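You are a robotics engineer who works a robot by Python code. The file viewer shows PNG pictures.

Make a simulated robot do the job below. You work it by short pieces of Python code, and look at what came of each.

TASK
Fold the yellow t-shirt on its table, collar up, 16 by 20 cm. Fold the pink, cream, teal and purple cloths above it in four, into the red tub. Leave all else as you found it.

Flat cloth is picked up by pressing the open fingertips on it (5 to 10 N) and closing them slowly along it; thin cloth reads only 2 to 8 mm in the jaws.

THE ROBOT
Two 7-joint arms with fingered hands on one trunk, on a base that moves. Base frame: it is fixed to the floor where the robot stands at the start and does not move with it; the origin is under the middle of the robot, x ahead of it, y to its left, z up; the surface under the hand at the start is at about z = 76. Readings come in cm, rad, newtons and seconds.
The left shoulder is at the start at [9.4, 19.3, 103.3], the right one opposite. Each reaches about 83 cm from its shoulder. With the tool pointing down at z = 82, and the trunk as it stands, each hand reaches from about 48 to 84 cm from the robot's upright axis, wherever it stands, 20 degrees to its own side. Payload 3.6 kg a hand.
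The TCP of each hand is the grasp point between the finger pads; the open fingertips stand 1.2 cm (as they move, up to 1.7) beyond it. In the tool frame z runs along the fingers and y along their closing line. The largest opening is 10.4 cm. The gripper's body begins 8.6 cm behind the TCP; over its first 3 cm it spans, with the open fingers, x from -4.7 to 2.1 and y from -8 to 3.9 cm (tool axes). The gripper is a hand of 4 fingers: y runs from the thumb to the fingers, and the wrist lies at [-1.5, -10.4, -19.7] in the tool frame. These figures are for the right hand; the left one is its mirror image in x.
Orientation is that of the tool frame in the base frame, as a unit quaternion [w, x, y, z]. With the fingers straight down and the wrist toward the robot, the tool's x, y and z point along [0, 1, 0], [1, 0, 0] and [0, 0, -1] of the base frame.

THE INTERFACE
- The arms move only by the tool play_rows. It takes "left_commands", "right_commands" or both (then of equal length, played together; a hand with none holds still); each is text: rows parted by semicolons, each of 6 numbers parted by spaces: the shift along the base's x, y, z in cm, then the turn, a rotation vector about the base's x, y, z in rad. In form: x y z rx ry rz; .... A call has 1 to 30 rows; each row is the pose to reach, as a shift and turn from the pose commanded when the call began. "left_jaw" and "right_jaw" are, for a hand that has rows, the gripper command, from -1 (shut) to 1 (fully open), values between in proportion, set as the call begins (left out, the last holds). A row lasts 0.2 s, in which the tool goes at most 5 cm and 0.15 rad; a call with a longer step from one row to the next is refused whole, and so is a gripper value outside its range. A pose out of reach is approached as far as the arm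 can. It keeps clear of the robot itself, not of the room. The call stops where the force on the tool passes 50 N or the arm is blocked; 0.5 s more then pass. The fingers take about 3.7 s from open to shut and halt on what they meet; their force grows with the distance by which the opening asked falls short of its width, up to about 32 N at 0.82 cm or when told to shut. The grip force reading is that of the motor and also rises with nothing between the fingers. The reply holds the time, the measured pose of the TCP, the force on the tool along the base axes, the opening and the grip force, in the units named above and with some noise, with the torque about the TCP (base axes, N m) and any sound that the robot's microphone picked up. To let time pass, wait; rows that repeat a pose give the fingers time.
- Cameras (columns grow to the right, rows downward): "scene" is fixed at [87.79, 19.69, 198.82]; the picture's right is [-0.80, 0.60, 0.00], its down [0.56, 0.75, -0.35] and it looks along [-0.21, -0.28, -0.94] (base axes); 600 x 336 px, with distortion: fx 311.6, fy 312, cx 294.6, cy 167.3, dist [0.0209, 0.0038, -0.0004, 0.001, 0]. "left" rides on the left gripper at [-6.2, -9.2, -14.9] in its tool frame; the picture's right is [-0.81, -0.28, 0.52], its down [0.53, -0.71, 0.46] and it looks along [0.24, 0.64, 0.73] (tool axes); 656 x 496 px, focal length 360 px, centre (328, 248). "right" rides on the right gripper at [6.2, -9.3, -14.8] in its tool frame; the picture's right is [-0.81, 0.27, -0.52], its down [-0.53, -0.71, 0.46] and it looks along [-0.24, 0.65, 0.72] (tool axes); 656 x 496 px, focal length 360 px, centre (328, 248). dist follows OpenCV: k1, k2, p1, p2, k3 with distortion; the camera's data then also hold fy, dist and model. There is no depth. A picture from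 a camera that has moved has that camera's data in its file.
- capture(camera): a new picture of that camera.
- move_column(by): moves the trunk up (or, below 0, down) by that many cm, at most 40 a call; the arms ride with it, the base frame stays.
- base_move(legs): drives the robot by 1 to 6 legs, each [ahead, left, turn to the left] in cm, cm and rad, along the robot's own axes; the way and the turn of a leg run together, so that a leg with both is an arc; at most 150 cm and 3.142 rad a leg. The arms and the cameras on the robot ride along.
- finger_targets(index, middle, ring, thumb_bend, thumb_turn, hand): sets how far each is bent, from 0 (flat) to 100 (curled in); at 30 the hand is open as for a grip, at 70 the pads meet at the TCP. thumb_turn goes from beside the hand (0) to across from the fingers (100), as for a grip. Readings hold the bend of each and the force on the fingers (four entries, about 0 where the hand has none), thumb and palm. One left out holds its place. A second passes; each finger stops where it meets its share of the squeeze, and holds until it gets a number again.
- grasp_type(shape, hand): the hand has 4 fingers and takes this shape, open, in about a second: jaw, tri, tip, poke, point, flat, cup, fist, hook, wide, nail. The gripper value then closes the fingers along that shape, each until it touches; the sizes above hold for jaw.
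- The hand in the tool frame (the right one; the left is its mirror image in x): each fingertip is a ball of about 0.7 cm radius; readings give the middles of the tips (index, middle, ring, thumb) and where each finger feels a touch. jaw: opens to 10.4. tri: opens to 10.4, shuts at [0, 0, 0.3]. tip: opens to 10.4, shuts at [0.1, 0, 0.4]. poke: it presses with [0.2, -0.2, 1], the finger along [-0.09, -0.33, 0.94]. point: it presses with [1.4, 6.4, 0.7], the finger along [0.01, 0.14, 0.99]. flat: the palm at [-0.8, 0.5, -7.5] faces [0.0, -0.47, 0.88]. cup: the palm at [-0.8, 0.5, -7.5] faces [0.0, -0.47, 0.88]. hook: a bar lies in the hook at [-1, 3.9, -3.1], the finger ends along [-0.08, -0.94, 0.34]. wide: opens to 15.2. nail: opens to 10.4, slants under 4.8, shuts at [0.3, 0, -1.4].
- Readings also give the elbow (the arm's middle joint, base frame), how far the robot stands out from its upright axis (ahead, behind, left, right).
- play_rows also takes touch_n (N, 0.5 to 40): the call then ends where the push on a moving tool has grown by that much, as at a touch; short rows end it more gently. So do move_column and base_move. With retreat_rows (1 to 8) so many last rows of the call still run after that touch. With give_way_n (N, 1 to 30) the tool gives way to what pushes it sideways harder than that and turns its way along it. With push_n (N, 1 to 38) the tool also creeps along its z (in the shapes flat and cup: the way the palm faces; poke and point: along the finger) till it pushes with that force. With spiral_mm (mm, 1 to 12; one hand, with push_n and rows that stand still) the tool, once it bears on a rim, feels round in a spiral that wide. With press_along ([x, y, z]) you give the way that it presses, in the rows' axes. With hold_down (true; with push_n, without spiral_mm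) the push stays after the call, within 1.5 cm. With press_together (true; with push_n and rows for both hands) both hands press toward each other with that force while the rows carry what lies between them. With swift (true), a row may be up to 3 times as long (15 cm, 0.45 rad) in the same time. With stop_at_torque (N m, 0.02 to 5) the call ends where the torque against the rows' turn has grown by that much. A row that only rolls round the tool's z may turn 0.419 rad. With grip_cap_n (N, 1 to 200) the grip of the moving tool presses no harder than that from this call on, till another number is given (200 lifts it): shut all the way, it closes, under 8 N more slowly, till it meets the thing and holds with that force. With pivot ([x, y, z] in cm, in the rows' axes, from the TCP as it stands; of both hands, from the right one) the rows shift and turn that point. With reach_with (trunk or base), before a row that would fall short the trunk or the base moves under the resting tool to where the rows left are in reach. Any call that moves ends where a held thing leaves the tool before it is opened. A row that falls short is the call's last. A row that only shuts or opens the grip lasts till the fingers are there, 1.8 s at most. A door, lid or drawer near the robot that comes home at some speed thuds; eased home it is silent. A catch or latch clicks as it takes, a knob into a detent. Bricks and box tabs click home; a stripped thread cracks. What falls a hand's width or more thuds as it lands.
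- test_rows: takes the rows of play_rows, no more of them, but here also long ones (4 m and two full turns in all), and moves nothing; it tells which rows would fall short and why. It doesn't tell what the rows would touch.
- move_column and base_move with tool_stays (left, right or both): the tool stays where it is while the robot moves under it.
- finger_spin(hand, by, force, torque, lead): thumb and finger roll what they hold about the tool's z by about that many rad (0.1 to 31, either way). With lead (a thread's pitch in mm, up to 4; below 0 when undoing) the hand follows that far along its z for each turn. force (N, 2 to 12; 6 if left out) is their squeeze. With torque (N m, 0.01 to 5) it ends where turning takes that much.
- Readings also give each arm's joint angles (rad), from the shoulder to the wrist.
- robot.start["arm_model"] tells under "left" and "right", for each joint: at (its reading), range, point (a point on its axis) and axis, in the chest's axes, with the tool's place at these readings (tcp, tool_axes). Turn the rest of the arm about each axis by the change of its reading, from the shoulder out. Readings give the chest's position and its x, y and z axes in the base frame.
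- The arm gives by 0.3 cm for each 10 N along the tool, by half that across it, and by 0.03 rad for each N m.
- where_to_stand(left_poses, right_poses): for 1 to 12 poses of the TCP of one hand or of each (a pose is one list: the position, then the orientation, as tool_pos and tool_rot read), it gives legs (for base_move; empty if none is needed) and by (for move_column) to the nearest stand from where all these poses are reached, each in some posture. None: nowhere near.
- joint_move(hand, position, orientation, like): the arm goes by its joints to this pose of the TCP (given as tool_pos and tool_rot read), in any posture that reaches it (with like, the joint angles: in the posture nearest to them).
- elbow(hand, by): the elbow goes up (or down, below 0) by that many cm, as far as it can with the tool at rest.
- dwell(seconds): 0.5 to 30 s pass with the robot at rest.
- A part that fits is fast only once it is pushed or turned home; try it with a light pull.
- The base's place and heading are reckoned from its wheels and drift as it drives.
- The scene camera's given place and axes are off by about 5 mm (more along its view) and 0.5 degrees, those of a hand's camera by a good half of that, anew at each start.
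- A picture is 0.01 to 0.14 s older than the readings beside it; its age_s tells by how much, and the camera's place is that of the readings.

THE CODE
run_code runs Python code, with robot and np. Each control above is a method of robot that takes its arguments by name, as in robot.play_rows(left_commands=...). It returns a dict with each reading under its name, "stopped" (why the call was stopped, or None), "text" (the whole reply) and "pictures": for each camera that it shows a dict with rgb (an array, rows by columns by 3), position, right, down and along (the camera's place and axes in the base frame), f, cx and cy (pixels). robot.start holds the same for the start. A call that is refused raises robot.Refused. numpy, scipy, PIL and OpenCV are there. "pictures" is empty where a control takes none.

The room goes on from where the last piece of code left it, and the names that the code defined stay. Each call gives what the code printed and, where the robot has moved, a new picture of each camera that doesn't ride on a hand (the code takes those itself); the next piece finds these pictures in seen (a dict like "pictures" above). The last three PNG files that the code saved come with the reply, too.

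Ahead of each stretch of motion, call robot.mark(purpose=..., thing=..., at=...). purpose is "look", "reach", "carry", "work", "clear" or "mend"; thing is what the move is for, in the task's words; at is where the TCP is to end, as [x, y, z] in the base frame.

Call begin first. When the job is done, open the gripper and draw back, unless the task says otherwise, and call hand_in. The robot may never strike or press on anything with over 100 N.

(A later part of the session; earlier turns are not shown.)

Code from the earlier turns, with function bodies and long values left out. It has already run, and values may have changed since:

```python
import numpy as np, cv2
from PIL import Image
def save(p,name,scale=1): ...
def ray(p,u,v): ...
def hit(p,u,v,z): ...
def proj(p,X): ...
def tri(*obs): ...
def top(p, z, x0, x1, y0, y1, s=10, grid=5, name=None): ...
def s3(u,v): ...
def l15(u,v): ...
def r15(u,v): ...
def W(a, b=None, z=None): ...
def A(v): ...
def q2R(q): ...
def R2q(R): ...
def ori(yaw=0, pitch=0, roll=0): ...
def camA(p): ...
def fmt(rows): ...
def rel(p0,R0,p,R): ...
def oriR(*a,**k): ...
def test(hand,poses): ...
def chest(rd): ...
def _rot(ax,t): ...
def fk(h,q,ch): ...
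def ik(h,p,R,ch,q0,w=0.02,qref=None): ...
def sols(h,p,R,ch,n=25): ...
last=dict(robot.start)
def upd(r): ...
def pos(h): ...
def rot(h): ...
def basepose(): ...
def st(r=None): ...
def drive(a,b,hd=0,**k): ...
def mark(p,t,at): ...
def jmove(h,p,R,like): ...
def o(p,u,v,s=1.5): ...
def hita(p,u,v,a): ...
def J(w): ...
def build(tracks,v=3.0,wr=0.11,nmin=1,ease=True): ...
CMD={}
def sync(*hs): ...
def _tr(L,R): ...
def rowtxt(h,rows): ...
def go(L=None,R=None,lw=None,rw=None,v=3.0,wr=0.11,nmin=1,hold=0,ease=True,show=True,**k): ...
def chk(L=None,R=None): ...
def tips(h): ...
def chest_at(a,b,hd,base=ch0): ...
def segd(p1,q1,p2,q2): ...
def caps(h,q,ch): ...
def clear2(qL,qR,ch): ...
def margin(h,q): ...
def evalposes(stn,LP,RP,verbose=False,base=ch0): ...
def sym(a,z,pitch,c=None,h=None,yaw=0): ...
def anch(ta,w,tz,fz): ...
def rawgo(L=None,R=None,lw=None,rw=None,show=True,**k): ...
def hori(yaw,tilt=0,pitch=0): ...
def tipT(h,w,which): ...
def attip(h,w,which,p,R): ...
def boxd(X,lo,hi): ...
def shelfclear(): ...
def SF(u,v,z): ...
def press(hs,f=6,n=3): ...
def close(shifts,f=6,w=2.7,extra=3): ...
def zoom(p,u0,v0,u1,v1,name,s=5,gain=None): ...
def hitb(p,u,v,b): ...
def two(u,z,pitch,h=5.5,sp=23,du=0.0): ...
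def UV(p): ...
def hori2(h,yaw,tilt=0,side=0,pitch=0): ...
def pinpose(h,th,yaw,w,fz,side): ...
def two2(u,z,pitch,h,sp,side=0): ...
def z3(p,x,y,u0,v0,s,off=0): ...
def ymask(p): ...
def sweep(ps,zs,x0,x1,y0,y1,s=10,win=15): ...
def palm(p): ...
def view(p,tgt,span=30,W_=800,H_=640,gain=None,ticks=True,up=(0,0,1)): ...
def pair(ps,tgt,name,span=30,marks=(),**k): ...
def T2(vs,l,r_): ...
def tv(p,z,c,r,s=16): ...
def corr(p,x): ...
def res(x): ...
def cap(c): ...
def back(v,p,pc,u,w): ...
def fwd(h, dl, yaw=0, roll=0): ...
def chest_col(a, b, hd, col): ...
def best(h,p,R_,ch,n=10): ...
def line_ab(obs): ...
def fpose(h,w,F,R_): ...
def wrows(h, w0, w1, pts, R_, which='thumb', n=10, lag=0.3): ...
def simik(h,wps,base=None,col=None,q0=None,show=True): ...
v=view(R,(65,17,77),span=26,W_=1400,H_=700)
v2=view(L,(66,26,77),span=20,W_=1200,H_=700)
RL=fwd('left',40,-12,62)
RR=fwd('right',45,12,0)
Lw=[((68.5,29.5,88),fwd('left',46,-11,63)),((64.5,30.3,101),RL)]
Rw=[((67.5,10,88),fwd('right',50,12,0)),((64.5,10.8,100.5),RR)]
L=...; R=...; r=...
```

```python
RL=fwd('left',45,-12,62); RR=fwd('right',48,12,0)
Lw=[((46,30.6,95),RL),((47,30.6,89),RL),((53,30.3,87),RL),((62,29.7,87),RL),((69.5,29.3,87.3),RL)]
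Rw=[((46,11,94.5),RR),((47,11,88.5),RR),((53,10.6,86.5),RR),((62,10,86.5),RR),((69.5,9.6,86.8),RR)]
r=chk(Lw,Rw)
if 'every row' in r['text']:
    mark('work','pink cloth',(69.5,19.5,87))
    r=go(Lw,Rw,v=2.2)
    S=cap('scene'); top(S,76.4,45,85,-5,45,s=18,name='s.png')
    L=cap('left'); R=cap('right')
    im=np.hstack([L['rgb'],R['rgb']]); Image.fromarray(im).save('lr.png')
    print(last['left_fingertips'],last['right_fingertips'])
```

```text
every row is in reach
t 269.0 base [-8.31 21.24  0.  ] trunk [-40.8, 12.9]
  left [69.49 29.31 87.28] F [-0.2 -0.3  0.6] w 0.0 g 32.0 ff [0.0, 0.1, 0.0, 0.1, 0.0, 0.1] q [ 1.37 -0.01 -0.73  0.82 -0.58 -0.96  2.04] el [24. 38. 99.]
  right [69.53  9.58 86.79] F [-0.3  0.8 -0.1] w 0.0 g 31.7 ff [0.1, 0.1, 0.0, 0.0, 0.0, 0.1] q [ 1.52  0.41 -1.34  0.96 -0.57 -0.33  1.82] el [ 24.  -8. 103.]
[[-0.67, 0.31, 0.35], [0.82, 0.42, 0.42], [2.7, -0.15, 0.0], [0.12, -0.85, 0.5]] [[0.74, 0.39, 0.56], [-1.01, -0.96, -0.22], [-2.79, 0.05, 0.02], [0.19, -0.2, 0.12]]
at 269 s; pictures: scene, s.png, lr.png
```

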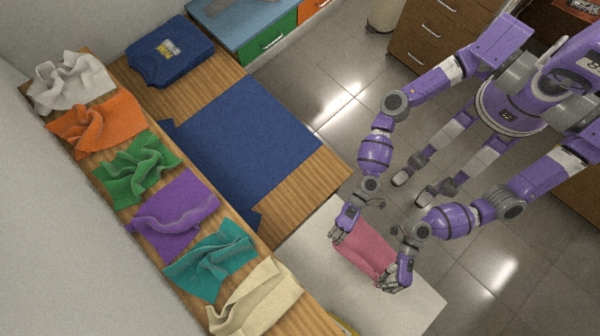

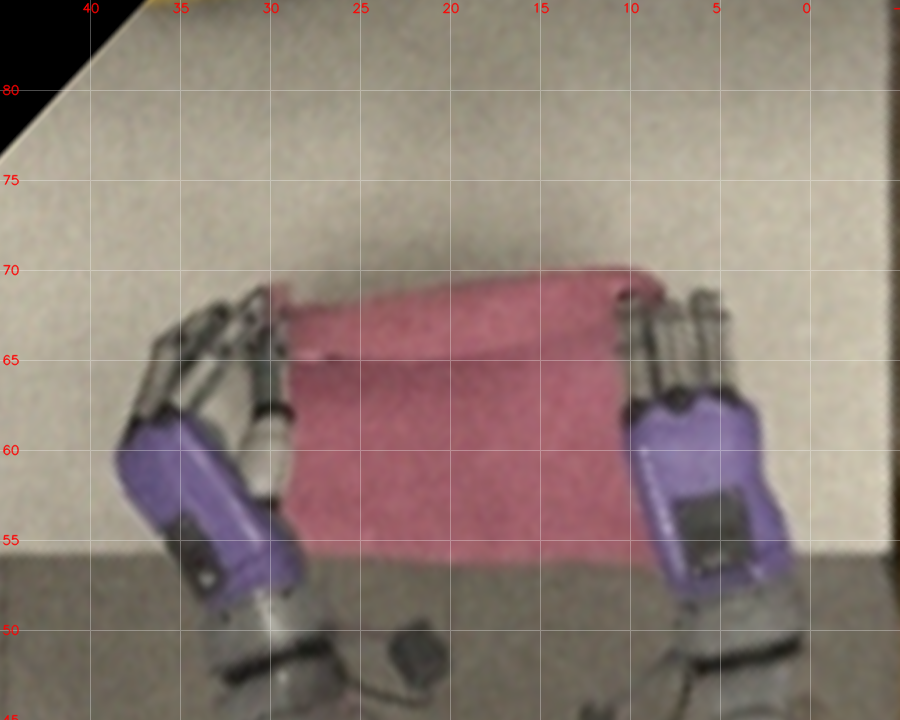

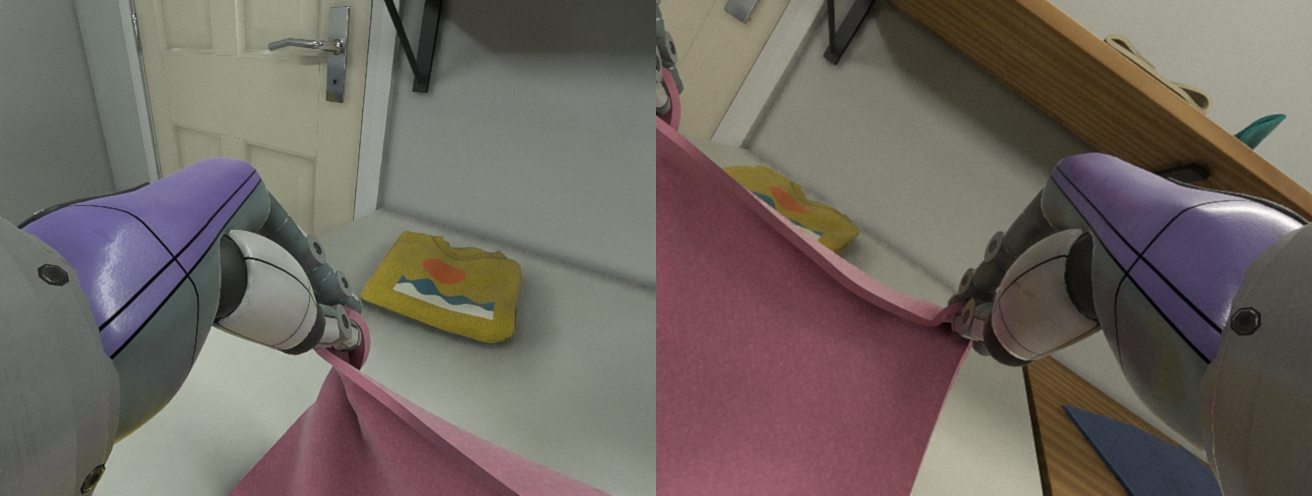

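```python
print(L['position'],R['position'])
for uv in [(230,494),(260,462),(290,430),(318,395)]: print('L',uv,hit(L,*uv,76.4).round(1),hit(L,*uv,80).round(1))
for uv in [(916-656,494),(935-656,440),(955-656,385)]: print('R',uv,hit(R,*uv,76.4).round(1),hit(R,*uv,80).round(1))
top(S,76.4,48,74,0,40,s=32,name='s.png')
zoom(L,180,280,480,496,'a.png',s=4);
```

```text
[57.33272778 20.58977638 98.72959309] [51.52311923 11.97131965 92.04644575]
L (230, 494) [63.9 31.8 76.4] [62.8 30.  80. ]
L (260, 462) [66.2 32.  76.4] [64.8 30.1 80. ]
L (290, 430) [69.1 32.1 76.4] [67.2 30.3 80. ]
L (318, 395) [72.6 32.6 76.4] [70.1 30.7 80. ]
R (260, 494) [69.8  6.4 76.4] [65.6  7.7 80. ]
R (279, 440) [74.8  6.1 76.4] [69.4  7.5 80. ]
R (299, 385) [83.2  5.5 76.4] [75.9  7.  80. ]
at 269 s; pictures: s.png, a.png
```

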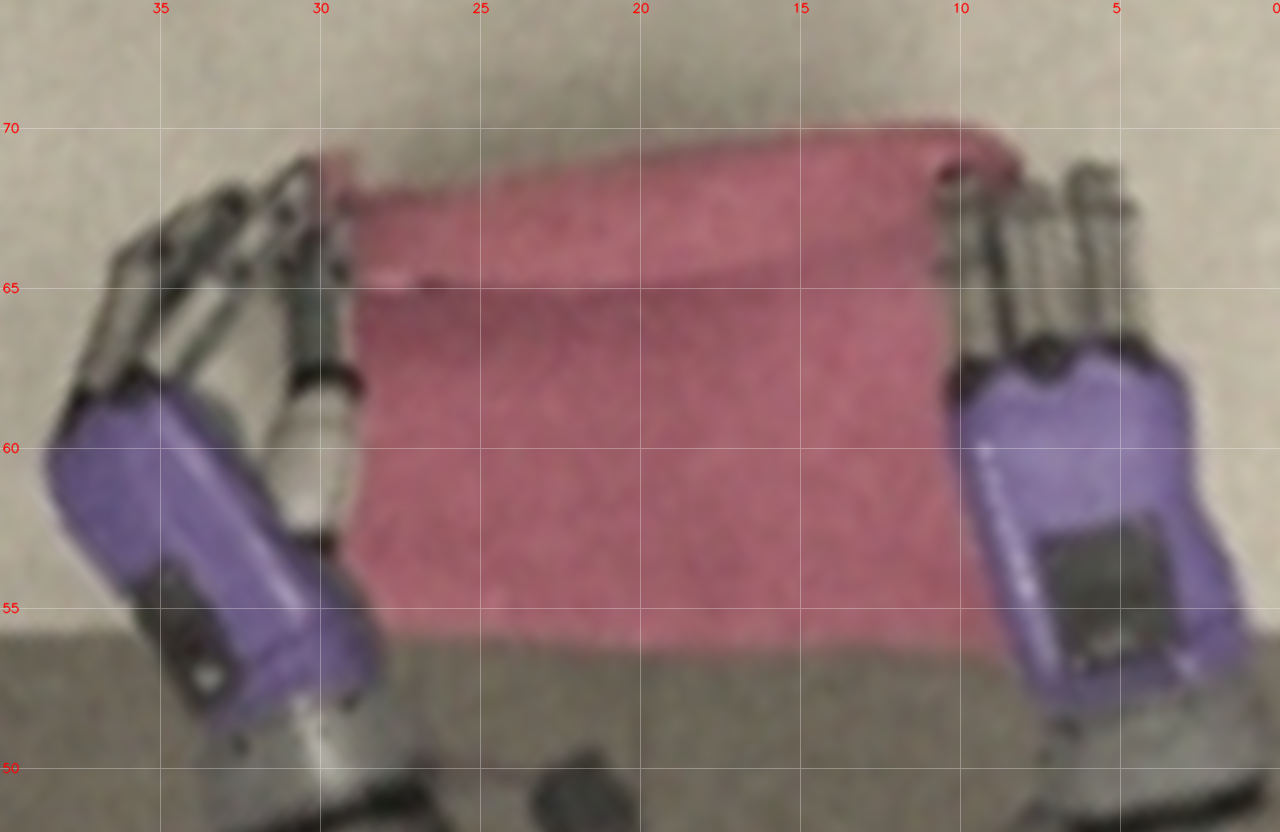

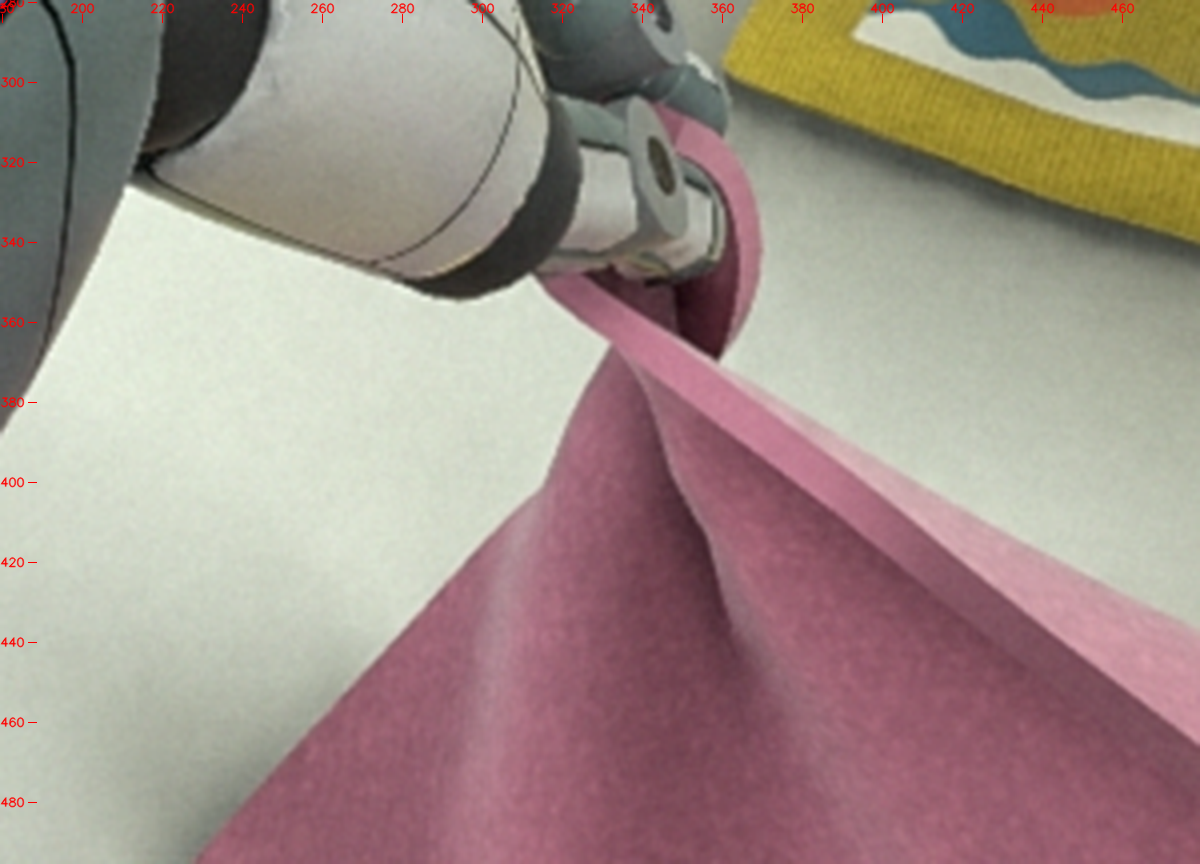

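```python
RL=fwd('left',52,-10,65); RR=fwd('right',55,12,0)
Lw=[((70.3,29.1,85.3),fwd('left',46,-12,62)),((64,28.7,84.8),fwd('left',48,-11,63)),((58.5,28.3,82.5),RL),((56.3,28.2,79.3),RL)]
Rw=[((70.3,9.4,84.8),fwd('right',48,12,0)),((63.5,9.0,84.3),fwd('right',51,12,0)),((57.5,8.6,82),RR),((55.1,8.4,78.3),RR)]
r=chk(Lw,Rw)
if 'every row' in r['text']:
    mark('work','pink cloth',(55.5,18,79))
    r=go(Lw,Rw,v=2.0)
    S=cap('scene'); top(S,77,45,75,0,40,s=26,name='s.png')
    L=cap('left'); R=cap('right')
    v=view(R,(55,17,77),span=26,W_=1400,H_=600); Image.fromarray(v['rgb']).save('a.png')
    v2=view(L,(57,26,77),span=22,W_=1000,H_=600); Image.fromarray(v2['rgb']).save('b.png')
    print(last['left_fingertips'],last['right_fingertips'])
```

```text
every row is in reach
t 272.1 base [-8.31 21.24  0.  ] trunk [-40.8, 12.9]
  left [56.3  28.21 79.32] F [-0.  -0.3  0.5] w 0.0 g 32.4 ff [0.0, 0.1, 0.0, 0.0, 0.0, 0.1] q [ 1.04  0.12 -0.85  1.33 -0.56 -1.33  2.05] el [17. 42. 92.]
  right [55.09  8.37 78.3 ] F [0.1 0.7 0.4] w 0.0 g 31.9 ff [0.0, 0.0, 0.1, 0.1, 0.0, 0.0] q [ 1.31  0.7  -1.45  1.52 -0.54 -0.65  1.78] el [ 18. -16. 100.]
[[-0.67, 0.31, 0.35], [0.82, 0.42, 0.42], [2.7, -0.15, 0.0], [0.12, -0.85, 0.5]] [[0.71, 0.49, 0.52], [-1.01, -0.96, -0.22], [-2.79, 0.05, 0.02], [0.23, -0.16, 0.05]]
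at 272 s; pictures: scene, s.png, a.png, b.png
```

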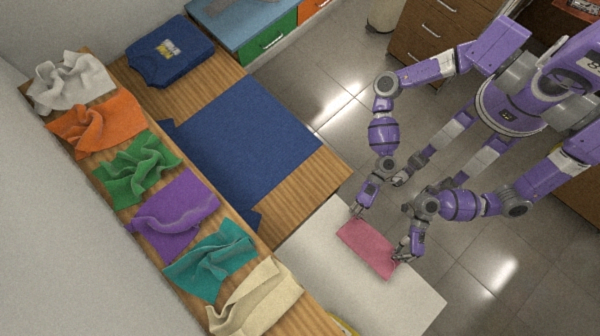

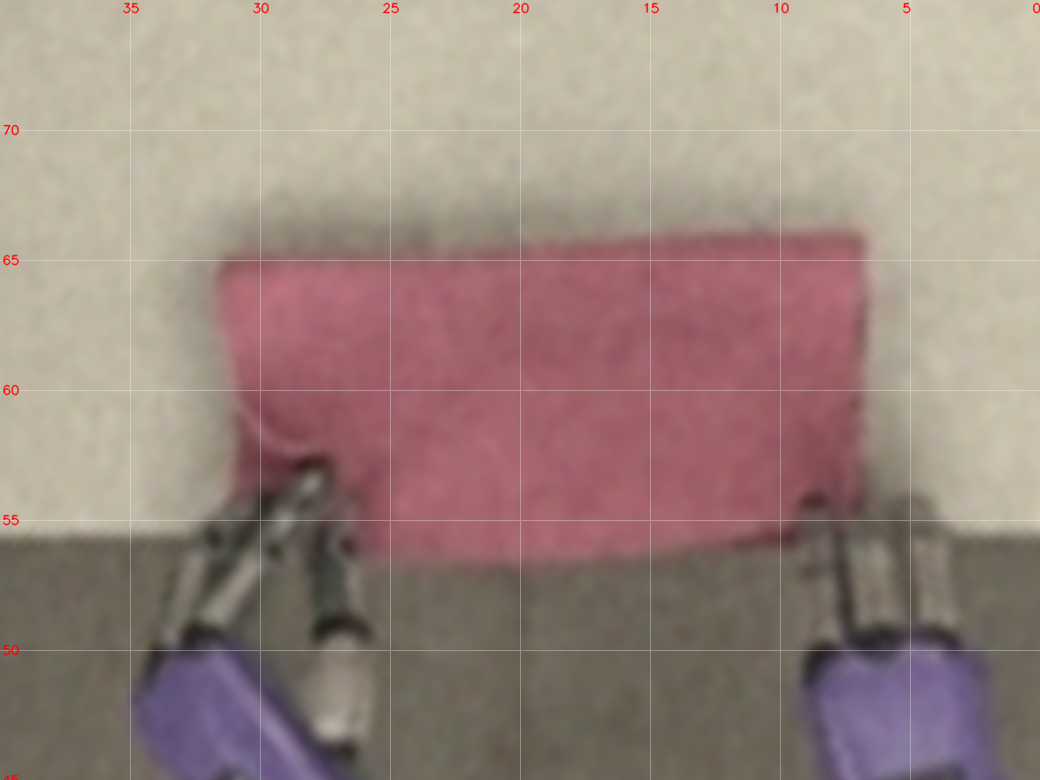

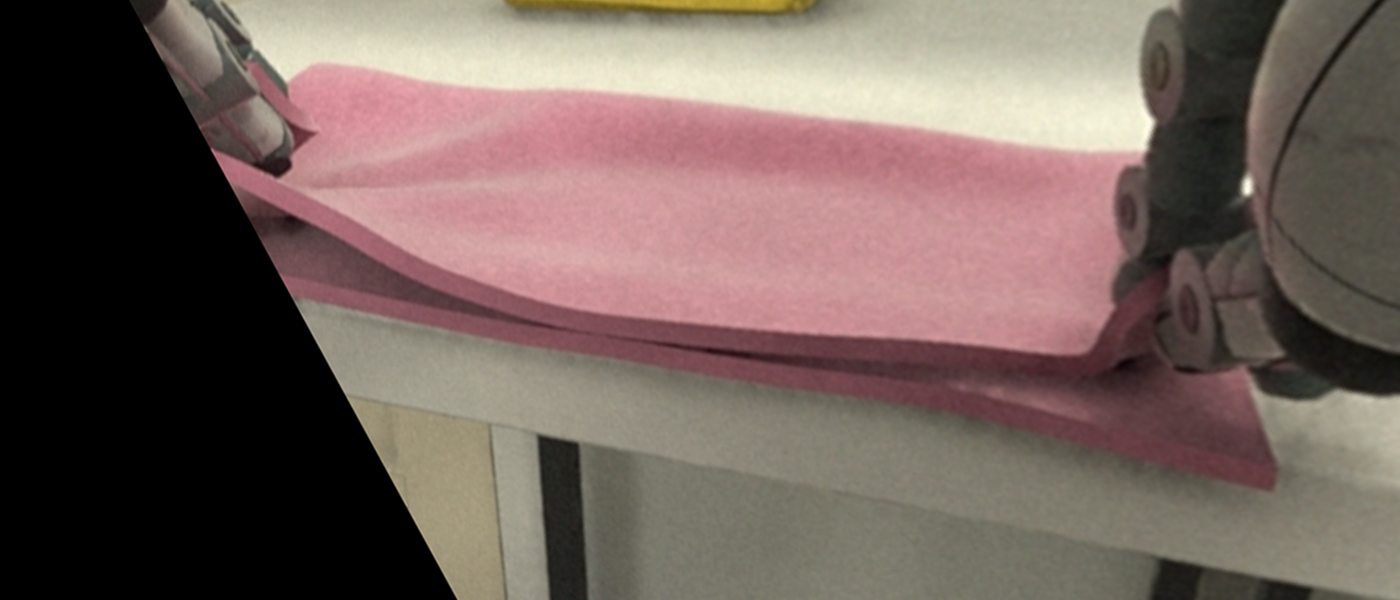

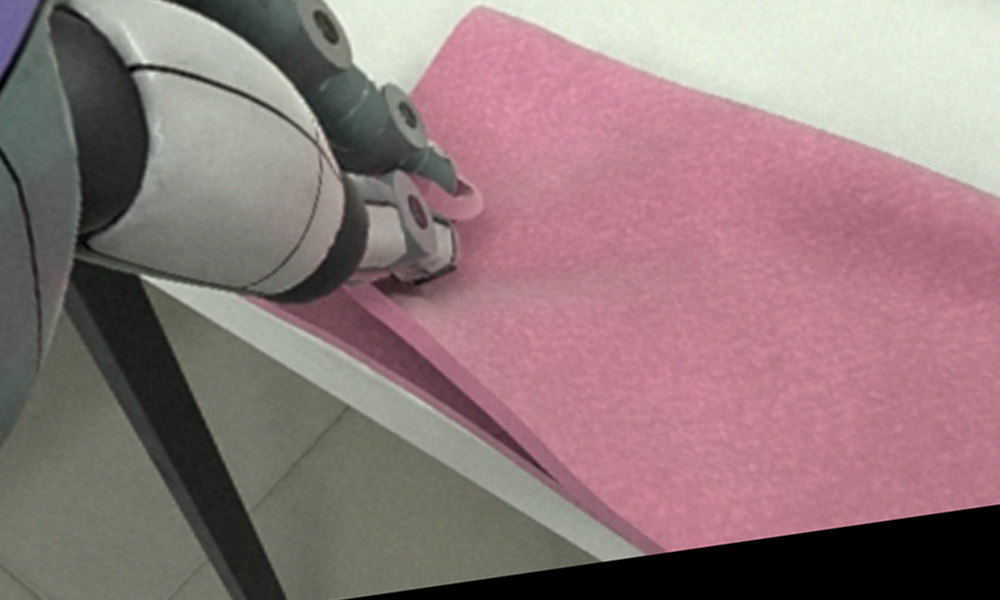

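```python
for yaw in (90,-90):
    print('yaw',yaw)
    seq=[((58,30,83),hori(np.sign(yaw)*30 if yaw>0 else 20,0,25)),((59,24,82),hori(yaw*0.6,0,10)),((59.5,19.5,78),hori(yaw)),((59.5,19.5,92),hori(yaw)),((59.5,30,105),hori(yaw/2,0,15)),((59.5,40,118),hori(0,0,30))]
    qs=simik('left',seq)
    print('tub')
    for base,col in [((30,21,0),27.5),((25,21,0),27.5),((30,21,0),15)]:
        print(base,col)
        simik('left',[((88,42.5,128),hori(0,0,30)),((100,42.5,124),hori(0,0,25)),((104,42.5,114),hori(0,0,20))],base,col,q0=qs[-1])
```

```text
yaw 90
left [58 30 83] q [ 1.19  0.26 -0.93  1.43 -0.27 -1.31  1.5 ] err 0.0 0.0 m [0.67 2.  ]
left [59 24 82] q [ 1.44 -0.16 -0.81  0.77 -0.2  -1.51  1.66] err 0.0 0.001 m [0.24 2.  ]
left [59.5 19.5 78. ] q [ 1.62 -0.38 -0.73  0.19 -0.03 -1.31  2.16] err 1.88 0.369 m [0.02 2.  ]
left [59.5 19.5 92. ] q [ 1.89 -0.4  -0.9   0.2   0.25 -1.61  2.07] err 1.21 0.265 m [0. 2.]
left [ 59.5  30.  105. ] q [ 1.83  0.23 -1.06  1.34  0.34 -1.83  1.54] err 0.0 0.001 m [0.17 6.  ]
left [ 59.5  40.  118. ] q [ 1.89  0.73 -0.92  1.71  0.65 -1.29  0.78] err 0.0 0.001 m [0.72 6.  ]
tub
(30, 21, 0) 27.5
left [ 88.   42.5 128. ] q [ 1.7   1.   -0.92  2.08  0.71 -1.35  0.94] err 0.0 0.0 m [0.43 4.  ]
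left [100.   42.5 124. ] q [ 1.74  0.73 -1.01  1.52  0.7  -1.14  0.72] err 0.0 0.0 m [0.87 6.  ]
left [104.   42.5 114. ] q [ 1.64  0.61 -1.07  1.25  0.68 -0.96  0.65] err 0.0 0.0 m [1.01 2.  ]
(25, 21, 0) 27.5
left [ 88.   42.5 128. ] q [ 1.72  0.89 -0.94  1.88  0.68 -1.27  0.85] err 0.0 0.0 m [0.64 4.  ]
left [100.   42.5 124. ] q [ 1.78  0.59 -1.01  1.22  0.72 -1.03  0.59] err 0.0 0.0 m [0.98 6.  ]
left [104.   42.5 114. ] q [ 1.72  0.42 -1.04  0.85  0.75 -0.83  0.45] err 0.0 0.0 m [0.81 4.  ]
(30, 21, 0) 15
left [ 88.   42.5 128. ] q [ 2.08  0.86 -0.79  1.93  0.89 -1.59  0.78] err 0.0 0.0 m [0.42 6.  ]
left [100.   42.5 124. ] q [ 2.07  0.65 -0.9   1.43  0.81 -1.36  0.57] err 0.0 0.0 m [0.65 6.  ]
left [104.   42.5 114. ] q [ 1.94  0.6  -0.95  1.29  0.78 -1.21  0.55] err 0.0 0.0 m [0.8 6. ]
yaw -90
left [58 30 83] q [ 1.21  0.34 -0.99  1.47 -0.21 -1.21  1.41] err 0.0 0.001 m [0.74 2.  ]
left [59 24 82] q [ 1.4   0.23 -0.78  1.01  0.97 -0.93 -0.58] err 0.01 0.002 m [0.63 2.  ]
left [59.5 19.5 78. ] q [ 1.64 -0.11 -0.69  0.2   1.26 -1.   -1.56] err 1.23 0.236 m [0.16 4.  ]
left [59.5 19.5 92. ] q [ 1.88 -0.11 -0.68  0.19  1.28 -1.3  -1.42] err 0.57 0.125 m [0.16 4.  ]
left [ 59.5  30.  105. ] q [ 1.56  0.27 -0.43  1.37  0.79 -1.43 -0.35] err 0.0 0.001 m [0.57 6.  ]
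left [ 59.5  40.  118. ] q [ 1.56  0.29 -0.24  1.7   0.26 -1.54  0.27] err 0.0 0.0 m [0.47 6.  ]
tub
(30, 21, 0) 27.5
left [ 88.   42.5 128. ] q [ 1.25  0.39 -0.13  2.08  0.33 -1.73  0.3 ] err 0.0 0.0 m [0.27 6.  ]
left [100.   42.5 124. ] q [ 1.39  0.3  -0.22  1.52  0.28 -1.41  0.2 ] err 0.0 0.0 m [0.6 6. ]
left [104.   42.5 114. ] q [ 1.34  0.26 -0.26  1.25  0.27 -1.19  0.16] err 0.0 0.0 m [0.66 2.  ]
(25, 21, 0) 27.5
left [ 88.   42.5 128. ] q [ 1.32  0.36 -0.18  1.88  0.31 -1.59  0.27] err 0.0 0.0 m [0.41 6.  ]
left [100.   42.5 124. ] q [ 1.52  0.25 -0.26  1.22  0.28 -1.25  0.15] err 0.0 0.0 m [0.65 2.  ]
left [104.   42.5 114. ] q [ 1.53  0.19 -0.28  0.85  0.27 -0.99  0.09] err 0.0 0.0 m [0.59 2.  ]
(30, 21, 0) 15
left [ 88.   42.5 128. ] q [ 1.77  0.35 -0.15  1.93  0.39 -1.97  0.28] err 0.0 0.0 m [0.04 6.  ]
left [100.   42.5 124. ] q [ 1.81  0.28 -0.23  1.43  0.32 -1.61  0.18] err 0.0 0.0 m [0.39 6.  ]
left [104.   42.5 114. ] q [ 1.69  0.27 -0.25  1.29  0.31 -1.44  0.16] err 0.0 0.0 m [0.57 6.  ]
at 272 s; pictures: none, as the robot has not moved
```

```python
tl=tips('left')[3]; print(tl)
mark('clear','pink cloth',(55,34,84))
RL=CMD['left'][1]; RR=CMD['right'][1]
Lr=wrows('left',0,4,[tl,tl+[0.2,0.3,-0.1],(56.6,29.3,78.2),(56.5,31,78.1),(56.3,32.8,78.1)],RL,n=11)
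pr=CMD['right'][0]; Rr=[(pr+np.array([-0.6,-0.2,-0.2])*min(1,(i+1)/4),RR) for i in range(11)]
r=chk(Lr,Rr)
if 'every row' in r['text']:
    r=rawgo(Lr,Rr,lw=4)
    S=cap('scene'); top(S,77,45,75,0,40,s=26,name='s.png')
    L=cap('left'); R=cap('right')
    v=view(R,(55,19,77),span=30,W_=1400,H_=600); Image.fromarray(v['rgb']).save('a.png')
    v2=view(L,(57,28,77),span=22,W_=1000,H_=600); Image.fromarray(v2['rgb']).save('b.png')
```

```text
[56.11497729 27.51657319 78.63658629]
every row is in reach
t 274.6 base [-8.31 21.24  0.  ] trunk [-40.8, 12.9]
  left [57.5  35.13 79.04] F [-0.3 -0.6  0.6] w 4.1 g 0.1 ff [0.0, 0.0, 0.1, 0.0, 0.0, 0.0] q [ 1.02  0.26 -0.79  1.38 -0.48 -1.24  2.01] el [16. 46. 92.]
  right [54.49  8.24 78.09] F [0.1 0.5 0.1] w 0.0 g 32.1 ff [0.0, 0.1, 0.0, 0.0, 0.0, 0.1] q [ 1.3   0.71 -1.45  1.54 -0.55 -0.66  1.79] el [ 17. -16. 100.]
at 275 s; pictures: scene, s.png, a.png, b.png
```

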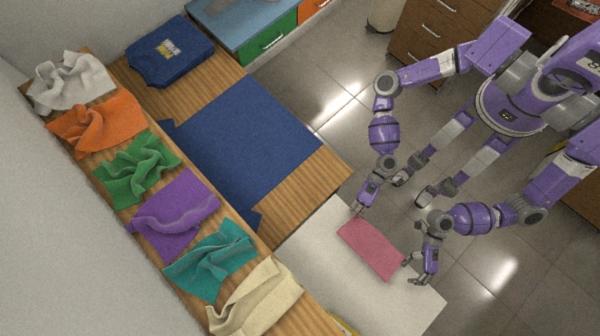

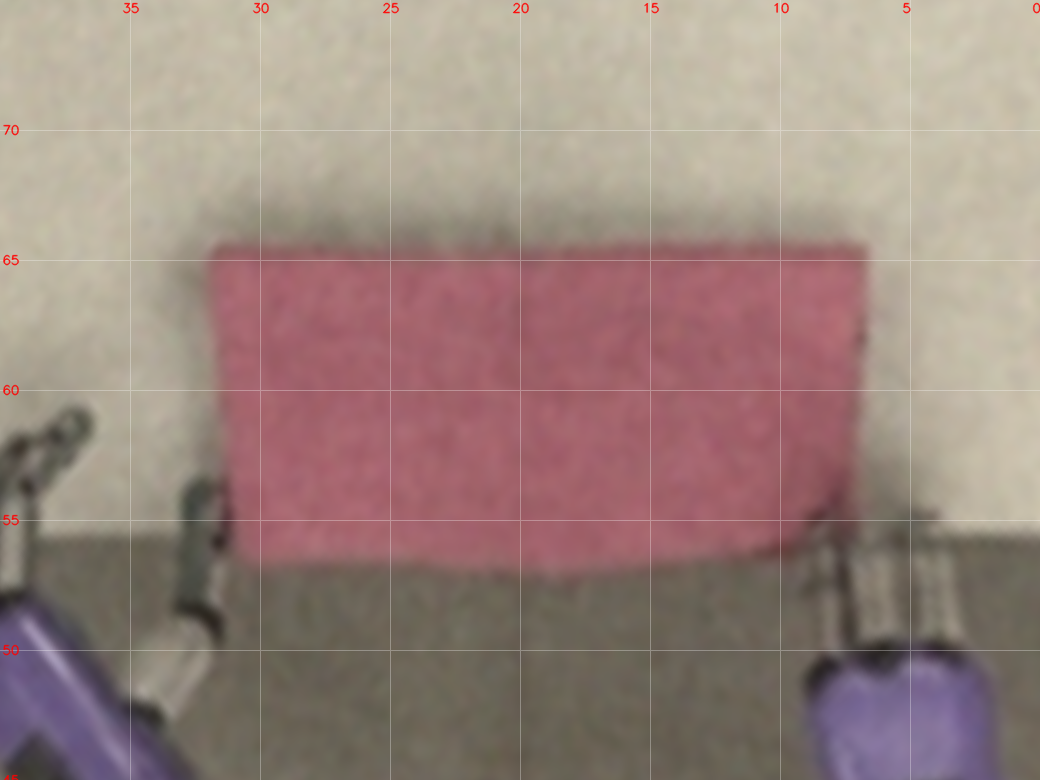

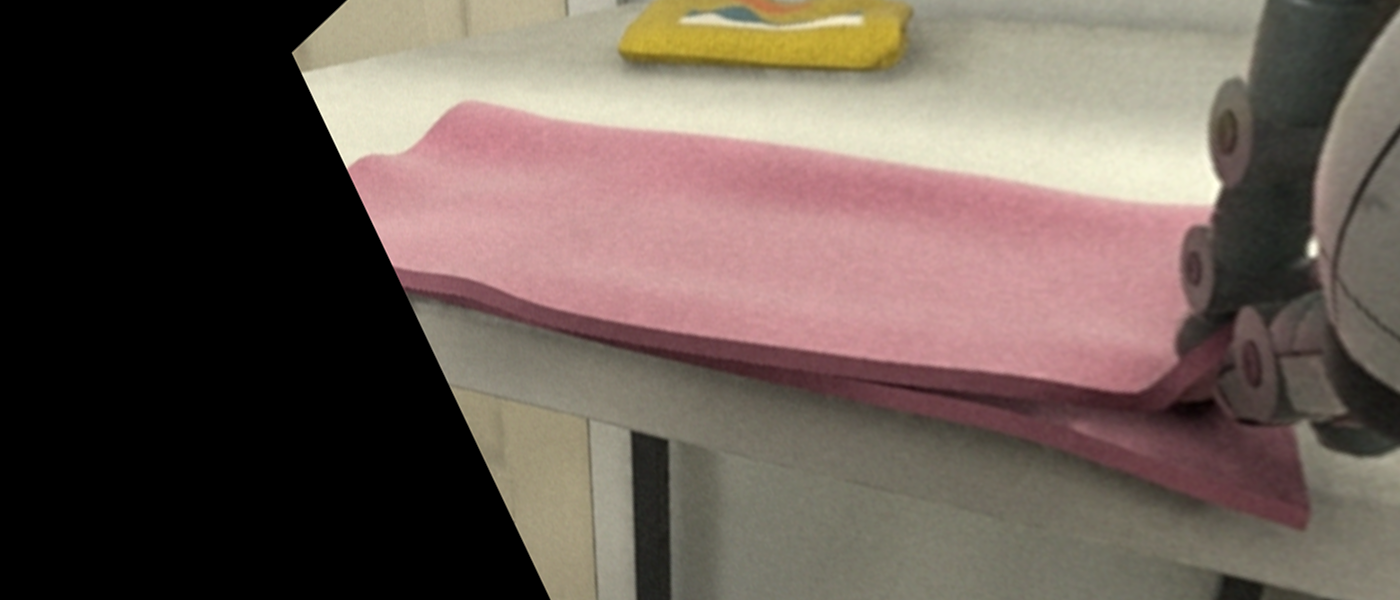

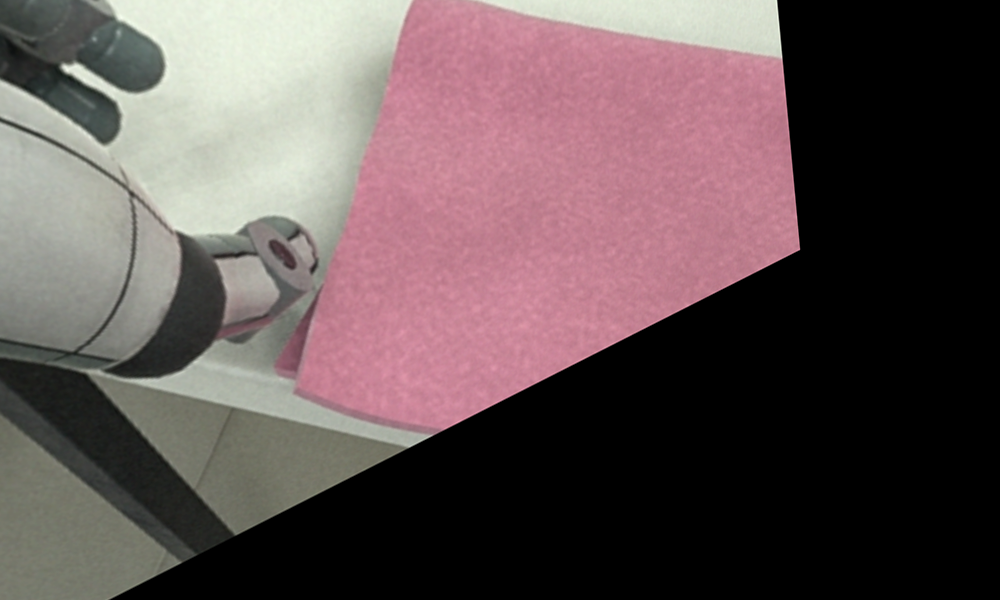

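```python
RR=CMD['right'][1]; tr_=tips('right')[3]
Rr=wrows('right',0,3.5,[tr_,tr_+[-0.1,-0.1,-0.1],tr_+[-1.2,-0.8,-0.4],tr_+[-3,-2,-0.2]],RR,n=6)
pl,RL=CMD['left']
Lw=[((58,34,83),hori(45,0,28)),((59,28,85),hori(0,0,22))]
Lr=build({'left':[CMD['left']]+[(np.array(p,float),r_) for p,r_ in Lw]},v=3,wr=0.13)['left']
Rr2=build({'right':[Rr[-1],(np.array([48,1,83.]),fwd('right',50,20,0)),(np.array([47,-2,88.]),fwd('right',50,30,0))]},v=3,nmin=len(Lr)-6)['right']
Rr=Rr+Rr2
while len(Lr)<len(Rr): Lr.append(Lr[-1])
print(len(Lr),len(Rr))
r=chk(Lr,Rr)
if 'every row' in r['text']:
    mark('clear','pink cloth',(47,-2,88))
    r=rawgo(Lr,Rr,lw=4.6,rw=3.5,show=False)
    mark('reach','pink cloth',(59.5,19.5,78))
    r=drive(5,21.2,0,tool_stays='left'); sync(); st(r)
    S=cap('scene'); top(S,77,45,75,0,40,s=26,name='s.png')
    R=cap('right'); save(R,'r.png')
```

```text
13 13
every row is in reach
t 282.2 base [ 4.26 20.73  0.  ] trunk [-40.7, 12.9]
  left [58.71 28.05 84.96] F [-0.  -0.1  0.6] w 4.55 g 0.1 ff [0.1, 0.0, 0.1, 0.0, 0.0, 0.0] q [ 1.09  0.57 -1.07  2.03 -0.13 -1.34  1.18] el [28. 55. 96.]
  right [60.02 -2.01 87.97] F [0.1 0.5 0.3] w 3.46 g 0.0 ff [0.0, 0.0, 0.0, 0.0, 0.1, 0.0] q [ 1.12  1.24 -1.15  1.85 -1.36 -0.18  2.55] el [ 20. -27. 108.]
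at 282 s; pictures: scene, s.png, r.png
```

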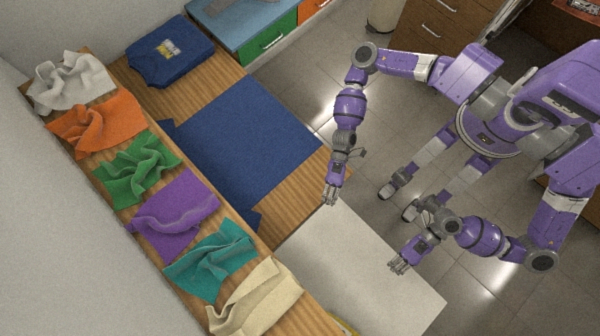

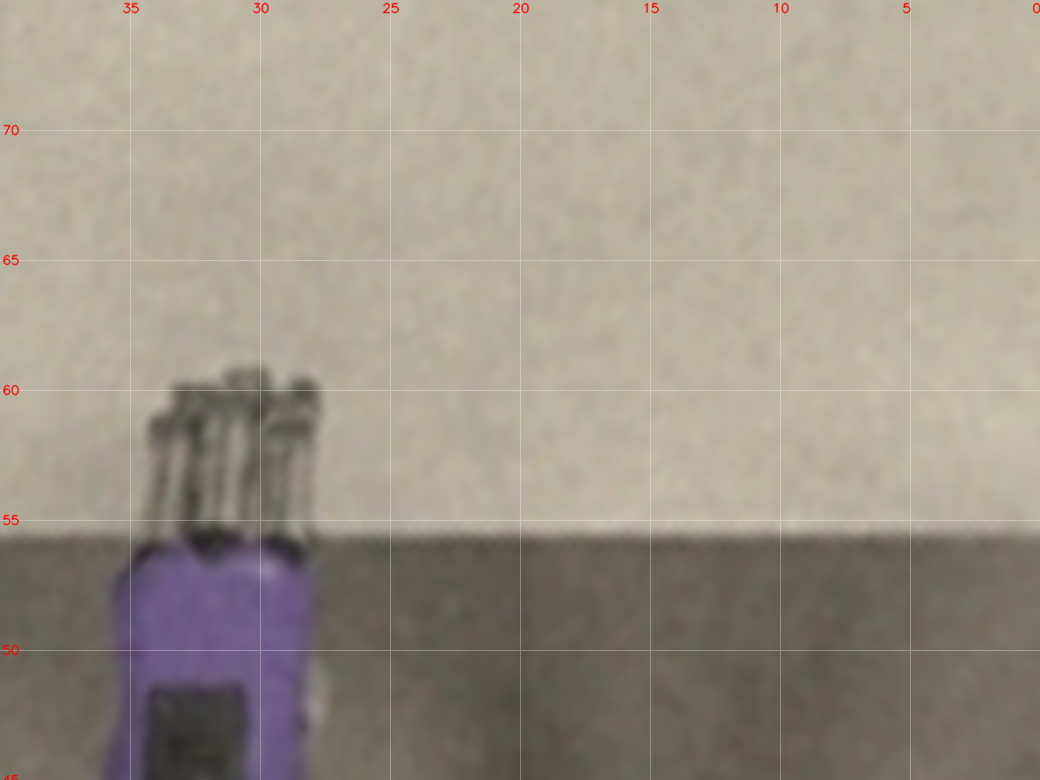

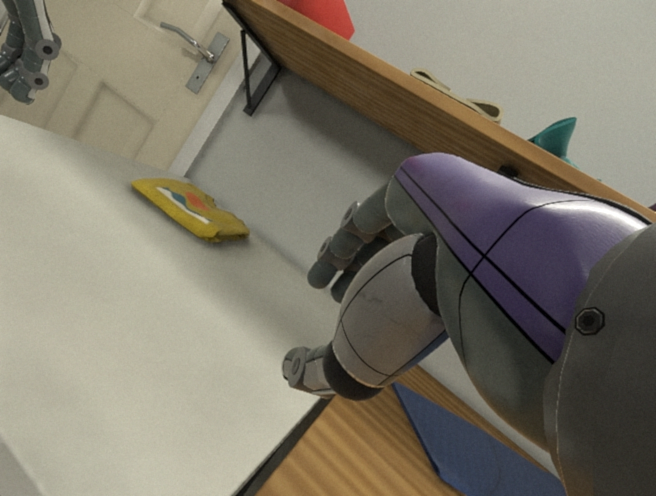

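```python
print(last['text'] if 'text' in last else last.keys())
print(r['text'][:1500])
L=cap('left'); save(L,'l.png'); S=cap('scene'); zoom(S,300,100,520,300,'s.png',s=5);
```

```text
t: 282.2
left_tool_pos: [54.93, 34.88, 84.96]
left_tool_rot: [0.127, 0.65, 0.736, 0.144]
left_wrist_force: [0.0, -0.1, 0.6]
left_torque: [0.02, 0.05, 0.01]
left_width: 4.55
left_grip_force: 0.1
left_shape: jaw
left_bend: [52.0, 52.0, 53.0, 52.0, 100.0]
left_finger forces: [0.1, 0.0, 0.1, 0.0, 0.0, 0.0]
left_fingertips: [[-0.5, 3.05, 0.37], [1.1, 3.01, 0.49], [2.69, 3.06, 0.06], [-0.02, -3.2, 0.3]]
left_joint angles: [1.086, 0.574, -1.068, 2.028, -0.131, -1.342, 1.185]
left_elbow: [21.6, 58.0, 95.5]
right_tool_pos: [59.83, 5.19, 87.97]
right_tool_rot: [0.152, 0.421, 0.84, 0.306]
right_wrist_force: [0.0, 0.5, 0.3]
right_torque: [-0.07, 0.01, -0.04]
right_width: 3.46
right_grip_force: 0.0
right_shape: jaw
right_bend: [56.0, 56.0, 57.0, 57.0, 100.0]
right_finger forces: [0.0, 0.0, 0.0, 0.0, 0.1, 0.0]
right_fingertips: [[0.62, 2.56, 0.4], [-1.03, 2.49, 0.4], [-2.81, 2.53, 0.03], [-0.01, -2.51, 0.3]]
right_joint angles: [1.115, 1.237, -1.15, 1.852, -1.36, -0.175, 2.546]
right_elbow: [23.0, -24.4, 107.9]
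trunk travel left (down, up): [-40.7, 12.9]
robot x, y, heading: [1.75, 21.09, 0.12]
stands out: [60.0, 26.0, 41.0, 55.0]
chest position: [7.15, 21.9, 118.37]
chest axes: [[0.8798, 0.105, -0.4636], [-0.1185, 0.993, 0.0], [0.4603, 0.0549, 0.8861]]
stops so far: 1
t: 282.2
left_tool_pos: [54.93, 34.88, 84.96]
left_tool_rot: [0.127, 0.65, 0.736, 0.144]
left_wrist_force: [0.0, -0.1, 0.6]
left_torque: [0.02, 0.05, 0.01]
left_width: 4.55
left_grip_force: 0.1
left_shape: jaw
left_bend: [52.0, 52.0, 53.0, 52.0, 100.0]
left_finger forces: [0.1, 0.0, 0.1, 0.0, 0.0, 0.0]
left_fingertips: [[-0.5, 3.05, 0.37], [1.1, 3.01, 0.49], [2.69, 3.06, 0.06], [-0.02, -3.2, 0.3]]
left_joint angles: [1.086, 0.574, -1.068, 2.028, -0.131, -1.342, 1.185]
left_elbow: [21.6, 58.0, 95.5]
right_tool_pos: [59.83, 5.19, 87.97]
right_tool_rot: [0.152, 0.421, 0.84, 0.306]
right_wrist_force: [0.0, 0.5, 0.3]
right_torque: [-0.07, 0.01, -0.04]
right_width: 3.46
right_grip_force: 0.0
right_shape: jaw
right_bend: [56.0, 56.0, 57.0, 57.0, 100.0]
right_finger forces: [0.0, 0.0, 0.0, 0.0, 0.1, 0.0]
right_fingertips: [[0.62, 2.56, 0.4], [-1.03, 2.49, 0.4], [-2.81, 2.53, 0.03], [-0.01, -2.51, 0.3]]
right_joint angles: [1.115, 1.237, -1.15, 1.852, -1.36, -0.175, 2.546]
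right_elbow: [23.0, -24.4, 107.9]
trunk travel left (down, up): [-40.7, 12.9]
robot x, y, heading: [1.75, 21.09, 0.12]
stands out: [60.0, 26.0, 41.0, 55.0]
chest position: [7.15, 21.9, 118.37]
chest axes: [[0.8798, 0.105, -0.4636], [-0.1185, 0.993, 0.0], [0.4603, 0.0549, 0.8861]]
stops so far: 1
at 282 s; pictures: l.png, s.png
```

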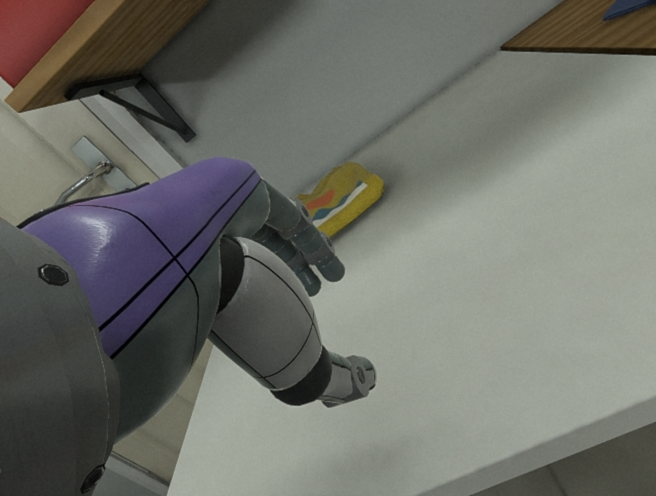

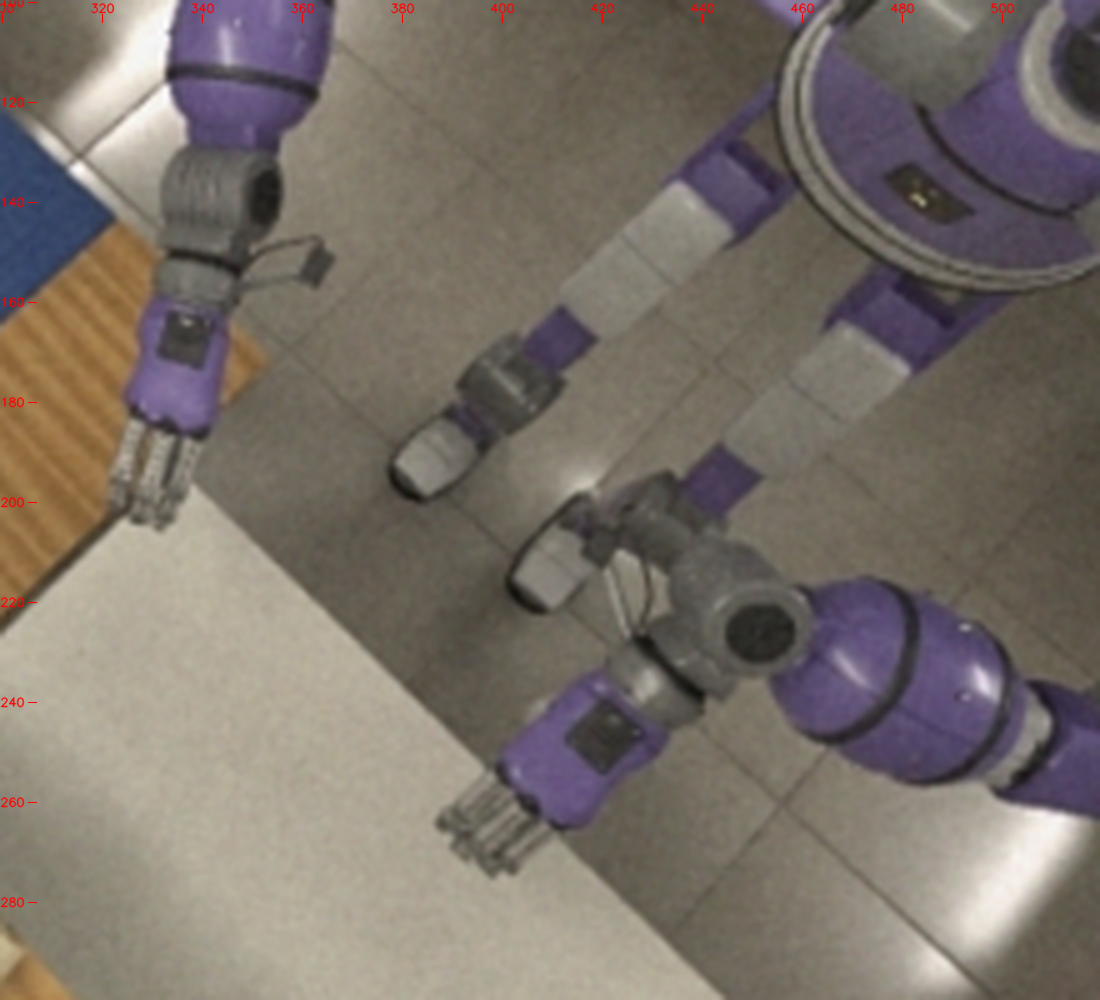

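```python
for pit in (0,-10,-20):
    print(pit); r=chk([((50,28,86),hori(0,0,pit))])
def wts(h,poses):
    r=robot.where_to_stand(**{h+'_poses':[[float(x) for x in W(p)]+R2q(R_) for p,R_ in poses]})
    return r
for pit in (0,20,40):
    r=wts('right',[((48,12,1.5),hori(0,0,pit))]); print(pit,r['text'][:400])
```

```text
0
every row is in reach
-10
every row is in reach
-20
every row is in reach
0 legs: [[15.0, 7.5, 0.0]]
by: -40.0
20 legs: None
by: None
40 legs: None
by: None
at 282 s; pictures: scene
```

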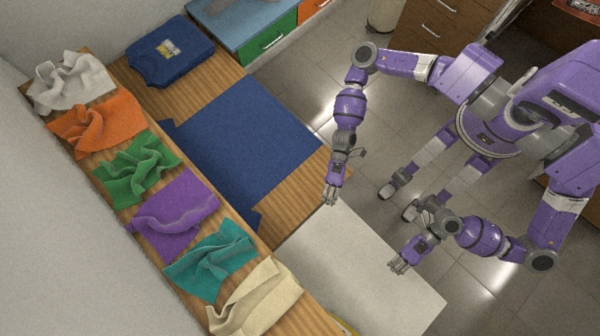

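```python
mark('mend','pink cloth',(48,28,86))
r=go([((48,28,86),hori(0,0,-18))],v=3)
L=cap('left'); save(L,'l.png',1.5); print(L['position'],L['along'])
top(L,0.5,20,90,-20,60,s=10,name='a.png')
```

```text
t 284.5 base [ 4.27 20.73  0.  ] trunk [-40.7, 12.9]
  left [48.02 27.92 85.97] F [ 0.3  0.3 -0.1] w 4.55 g 0.1 ff [0.0, 0.0, 0.1, 0.0, 0.1, 0.0] q [ 1.19  0.49 -0.88  2.07  0.63 -1.88  1.05] el [31. 53. 97.]
  right [60.07 -2.02 87.95] F [-0.1  0.4  0.1] w 3.46 g 0.2 ff [0.0, 0.0, 0.0, 0.0, 0.0, 0.0] q [ 1.12  1.24 -1.15  1.85 -1.36 -0.18  2.55] el [ 20. -27. 108.]
[ 43.90848189  21.77482097 103.23961462] [ 0.38442071  0.24595568 -0.88967703]
at 284 s; pictures: scene, l.png, a.png
```

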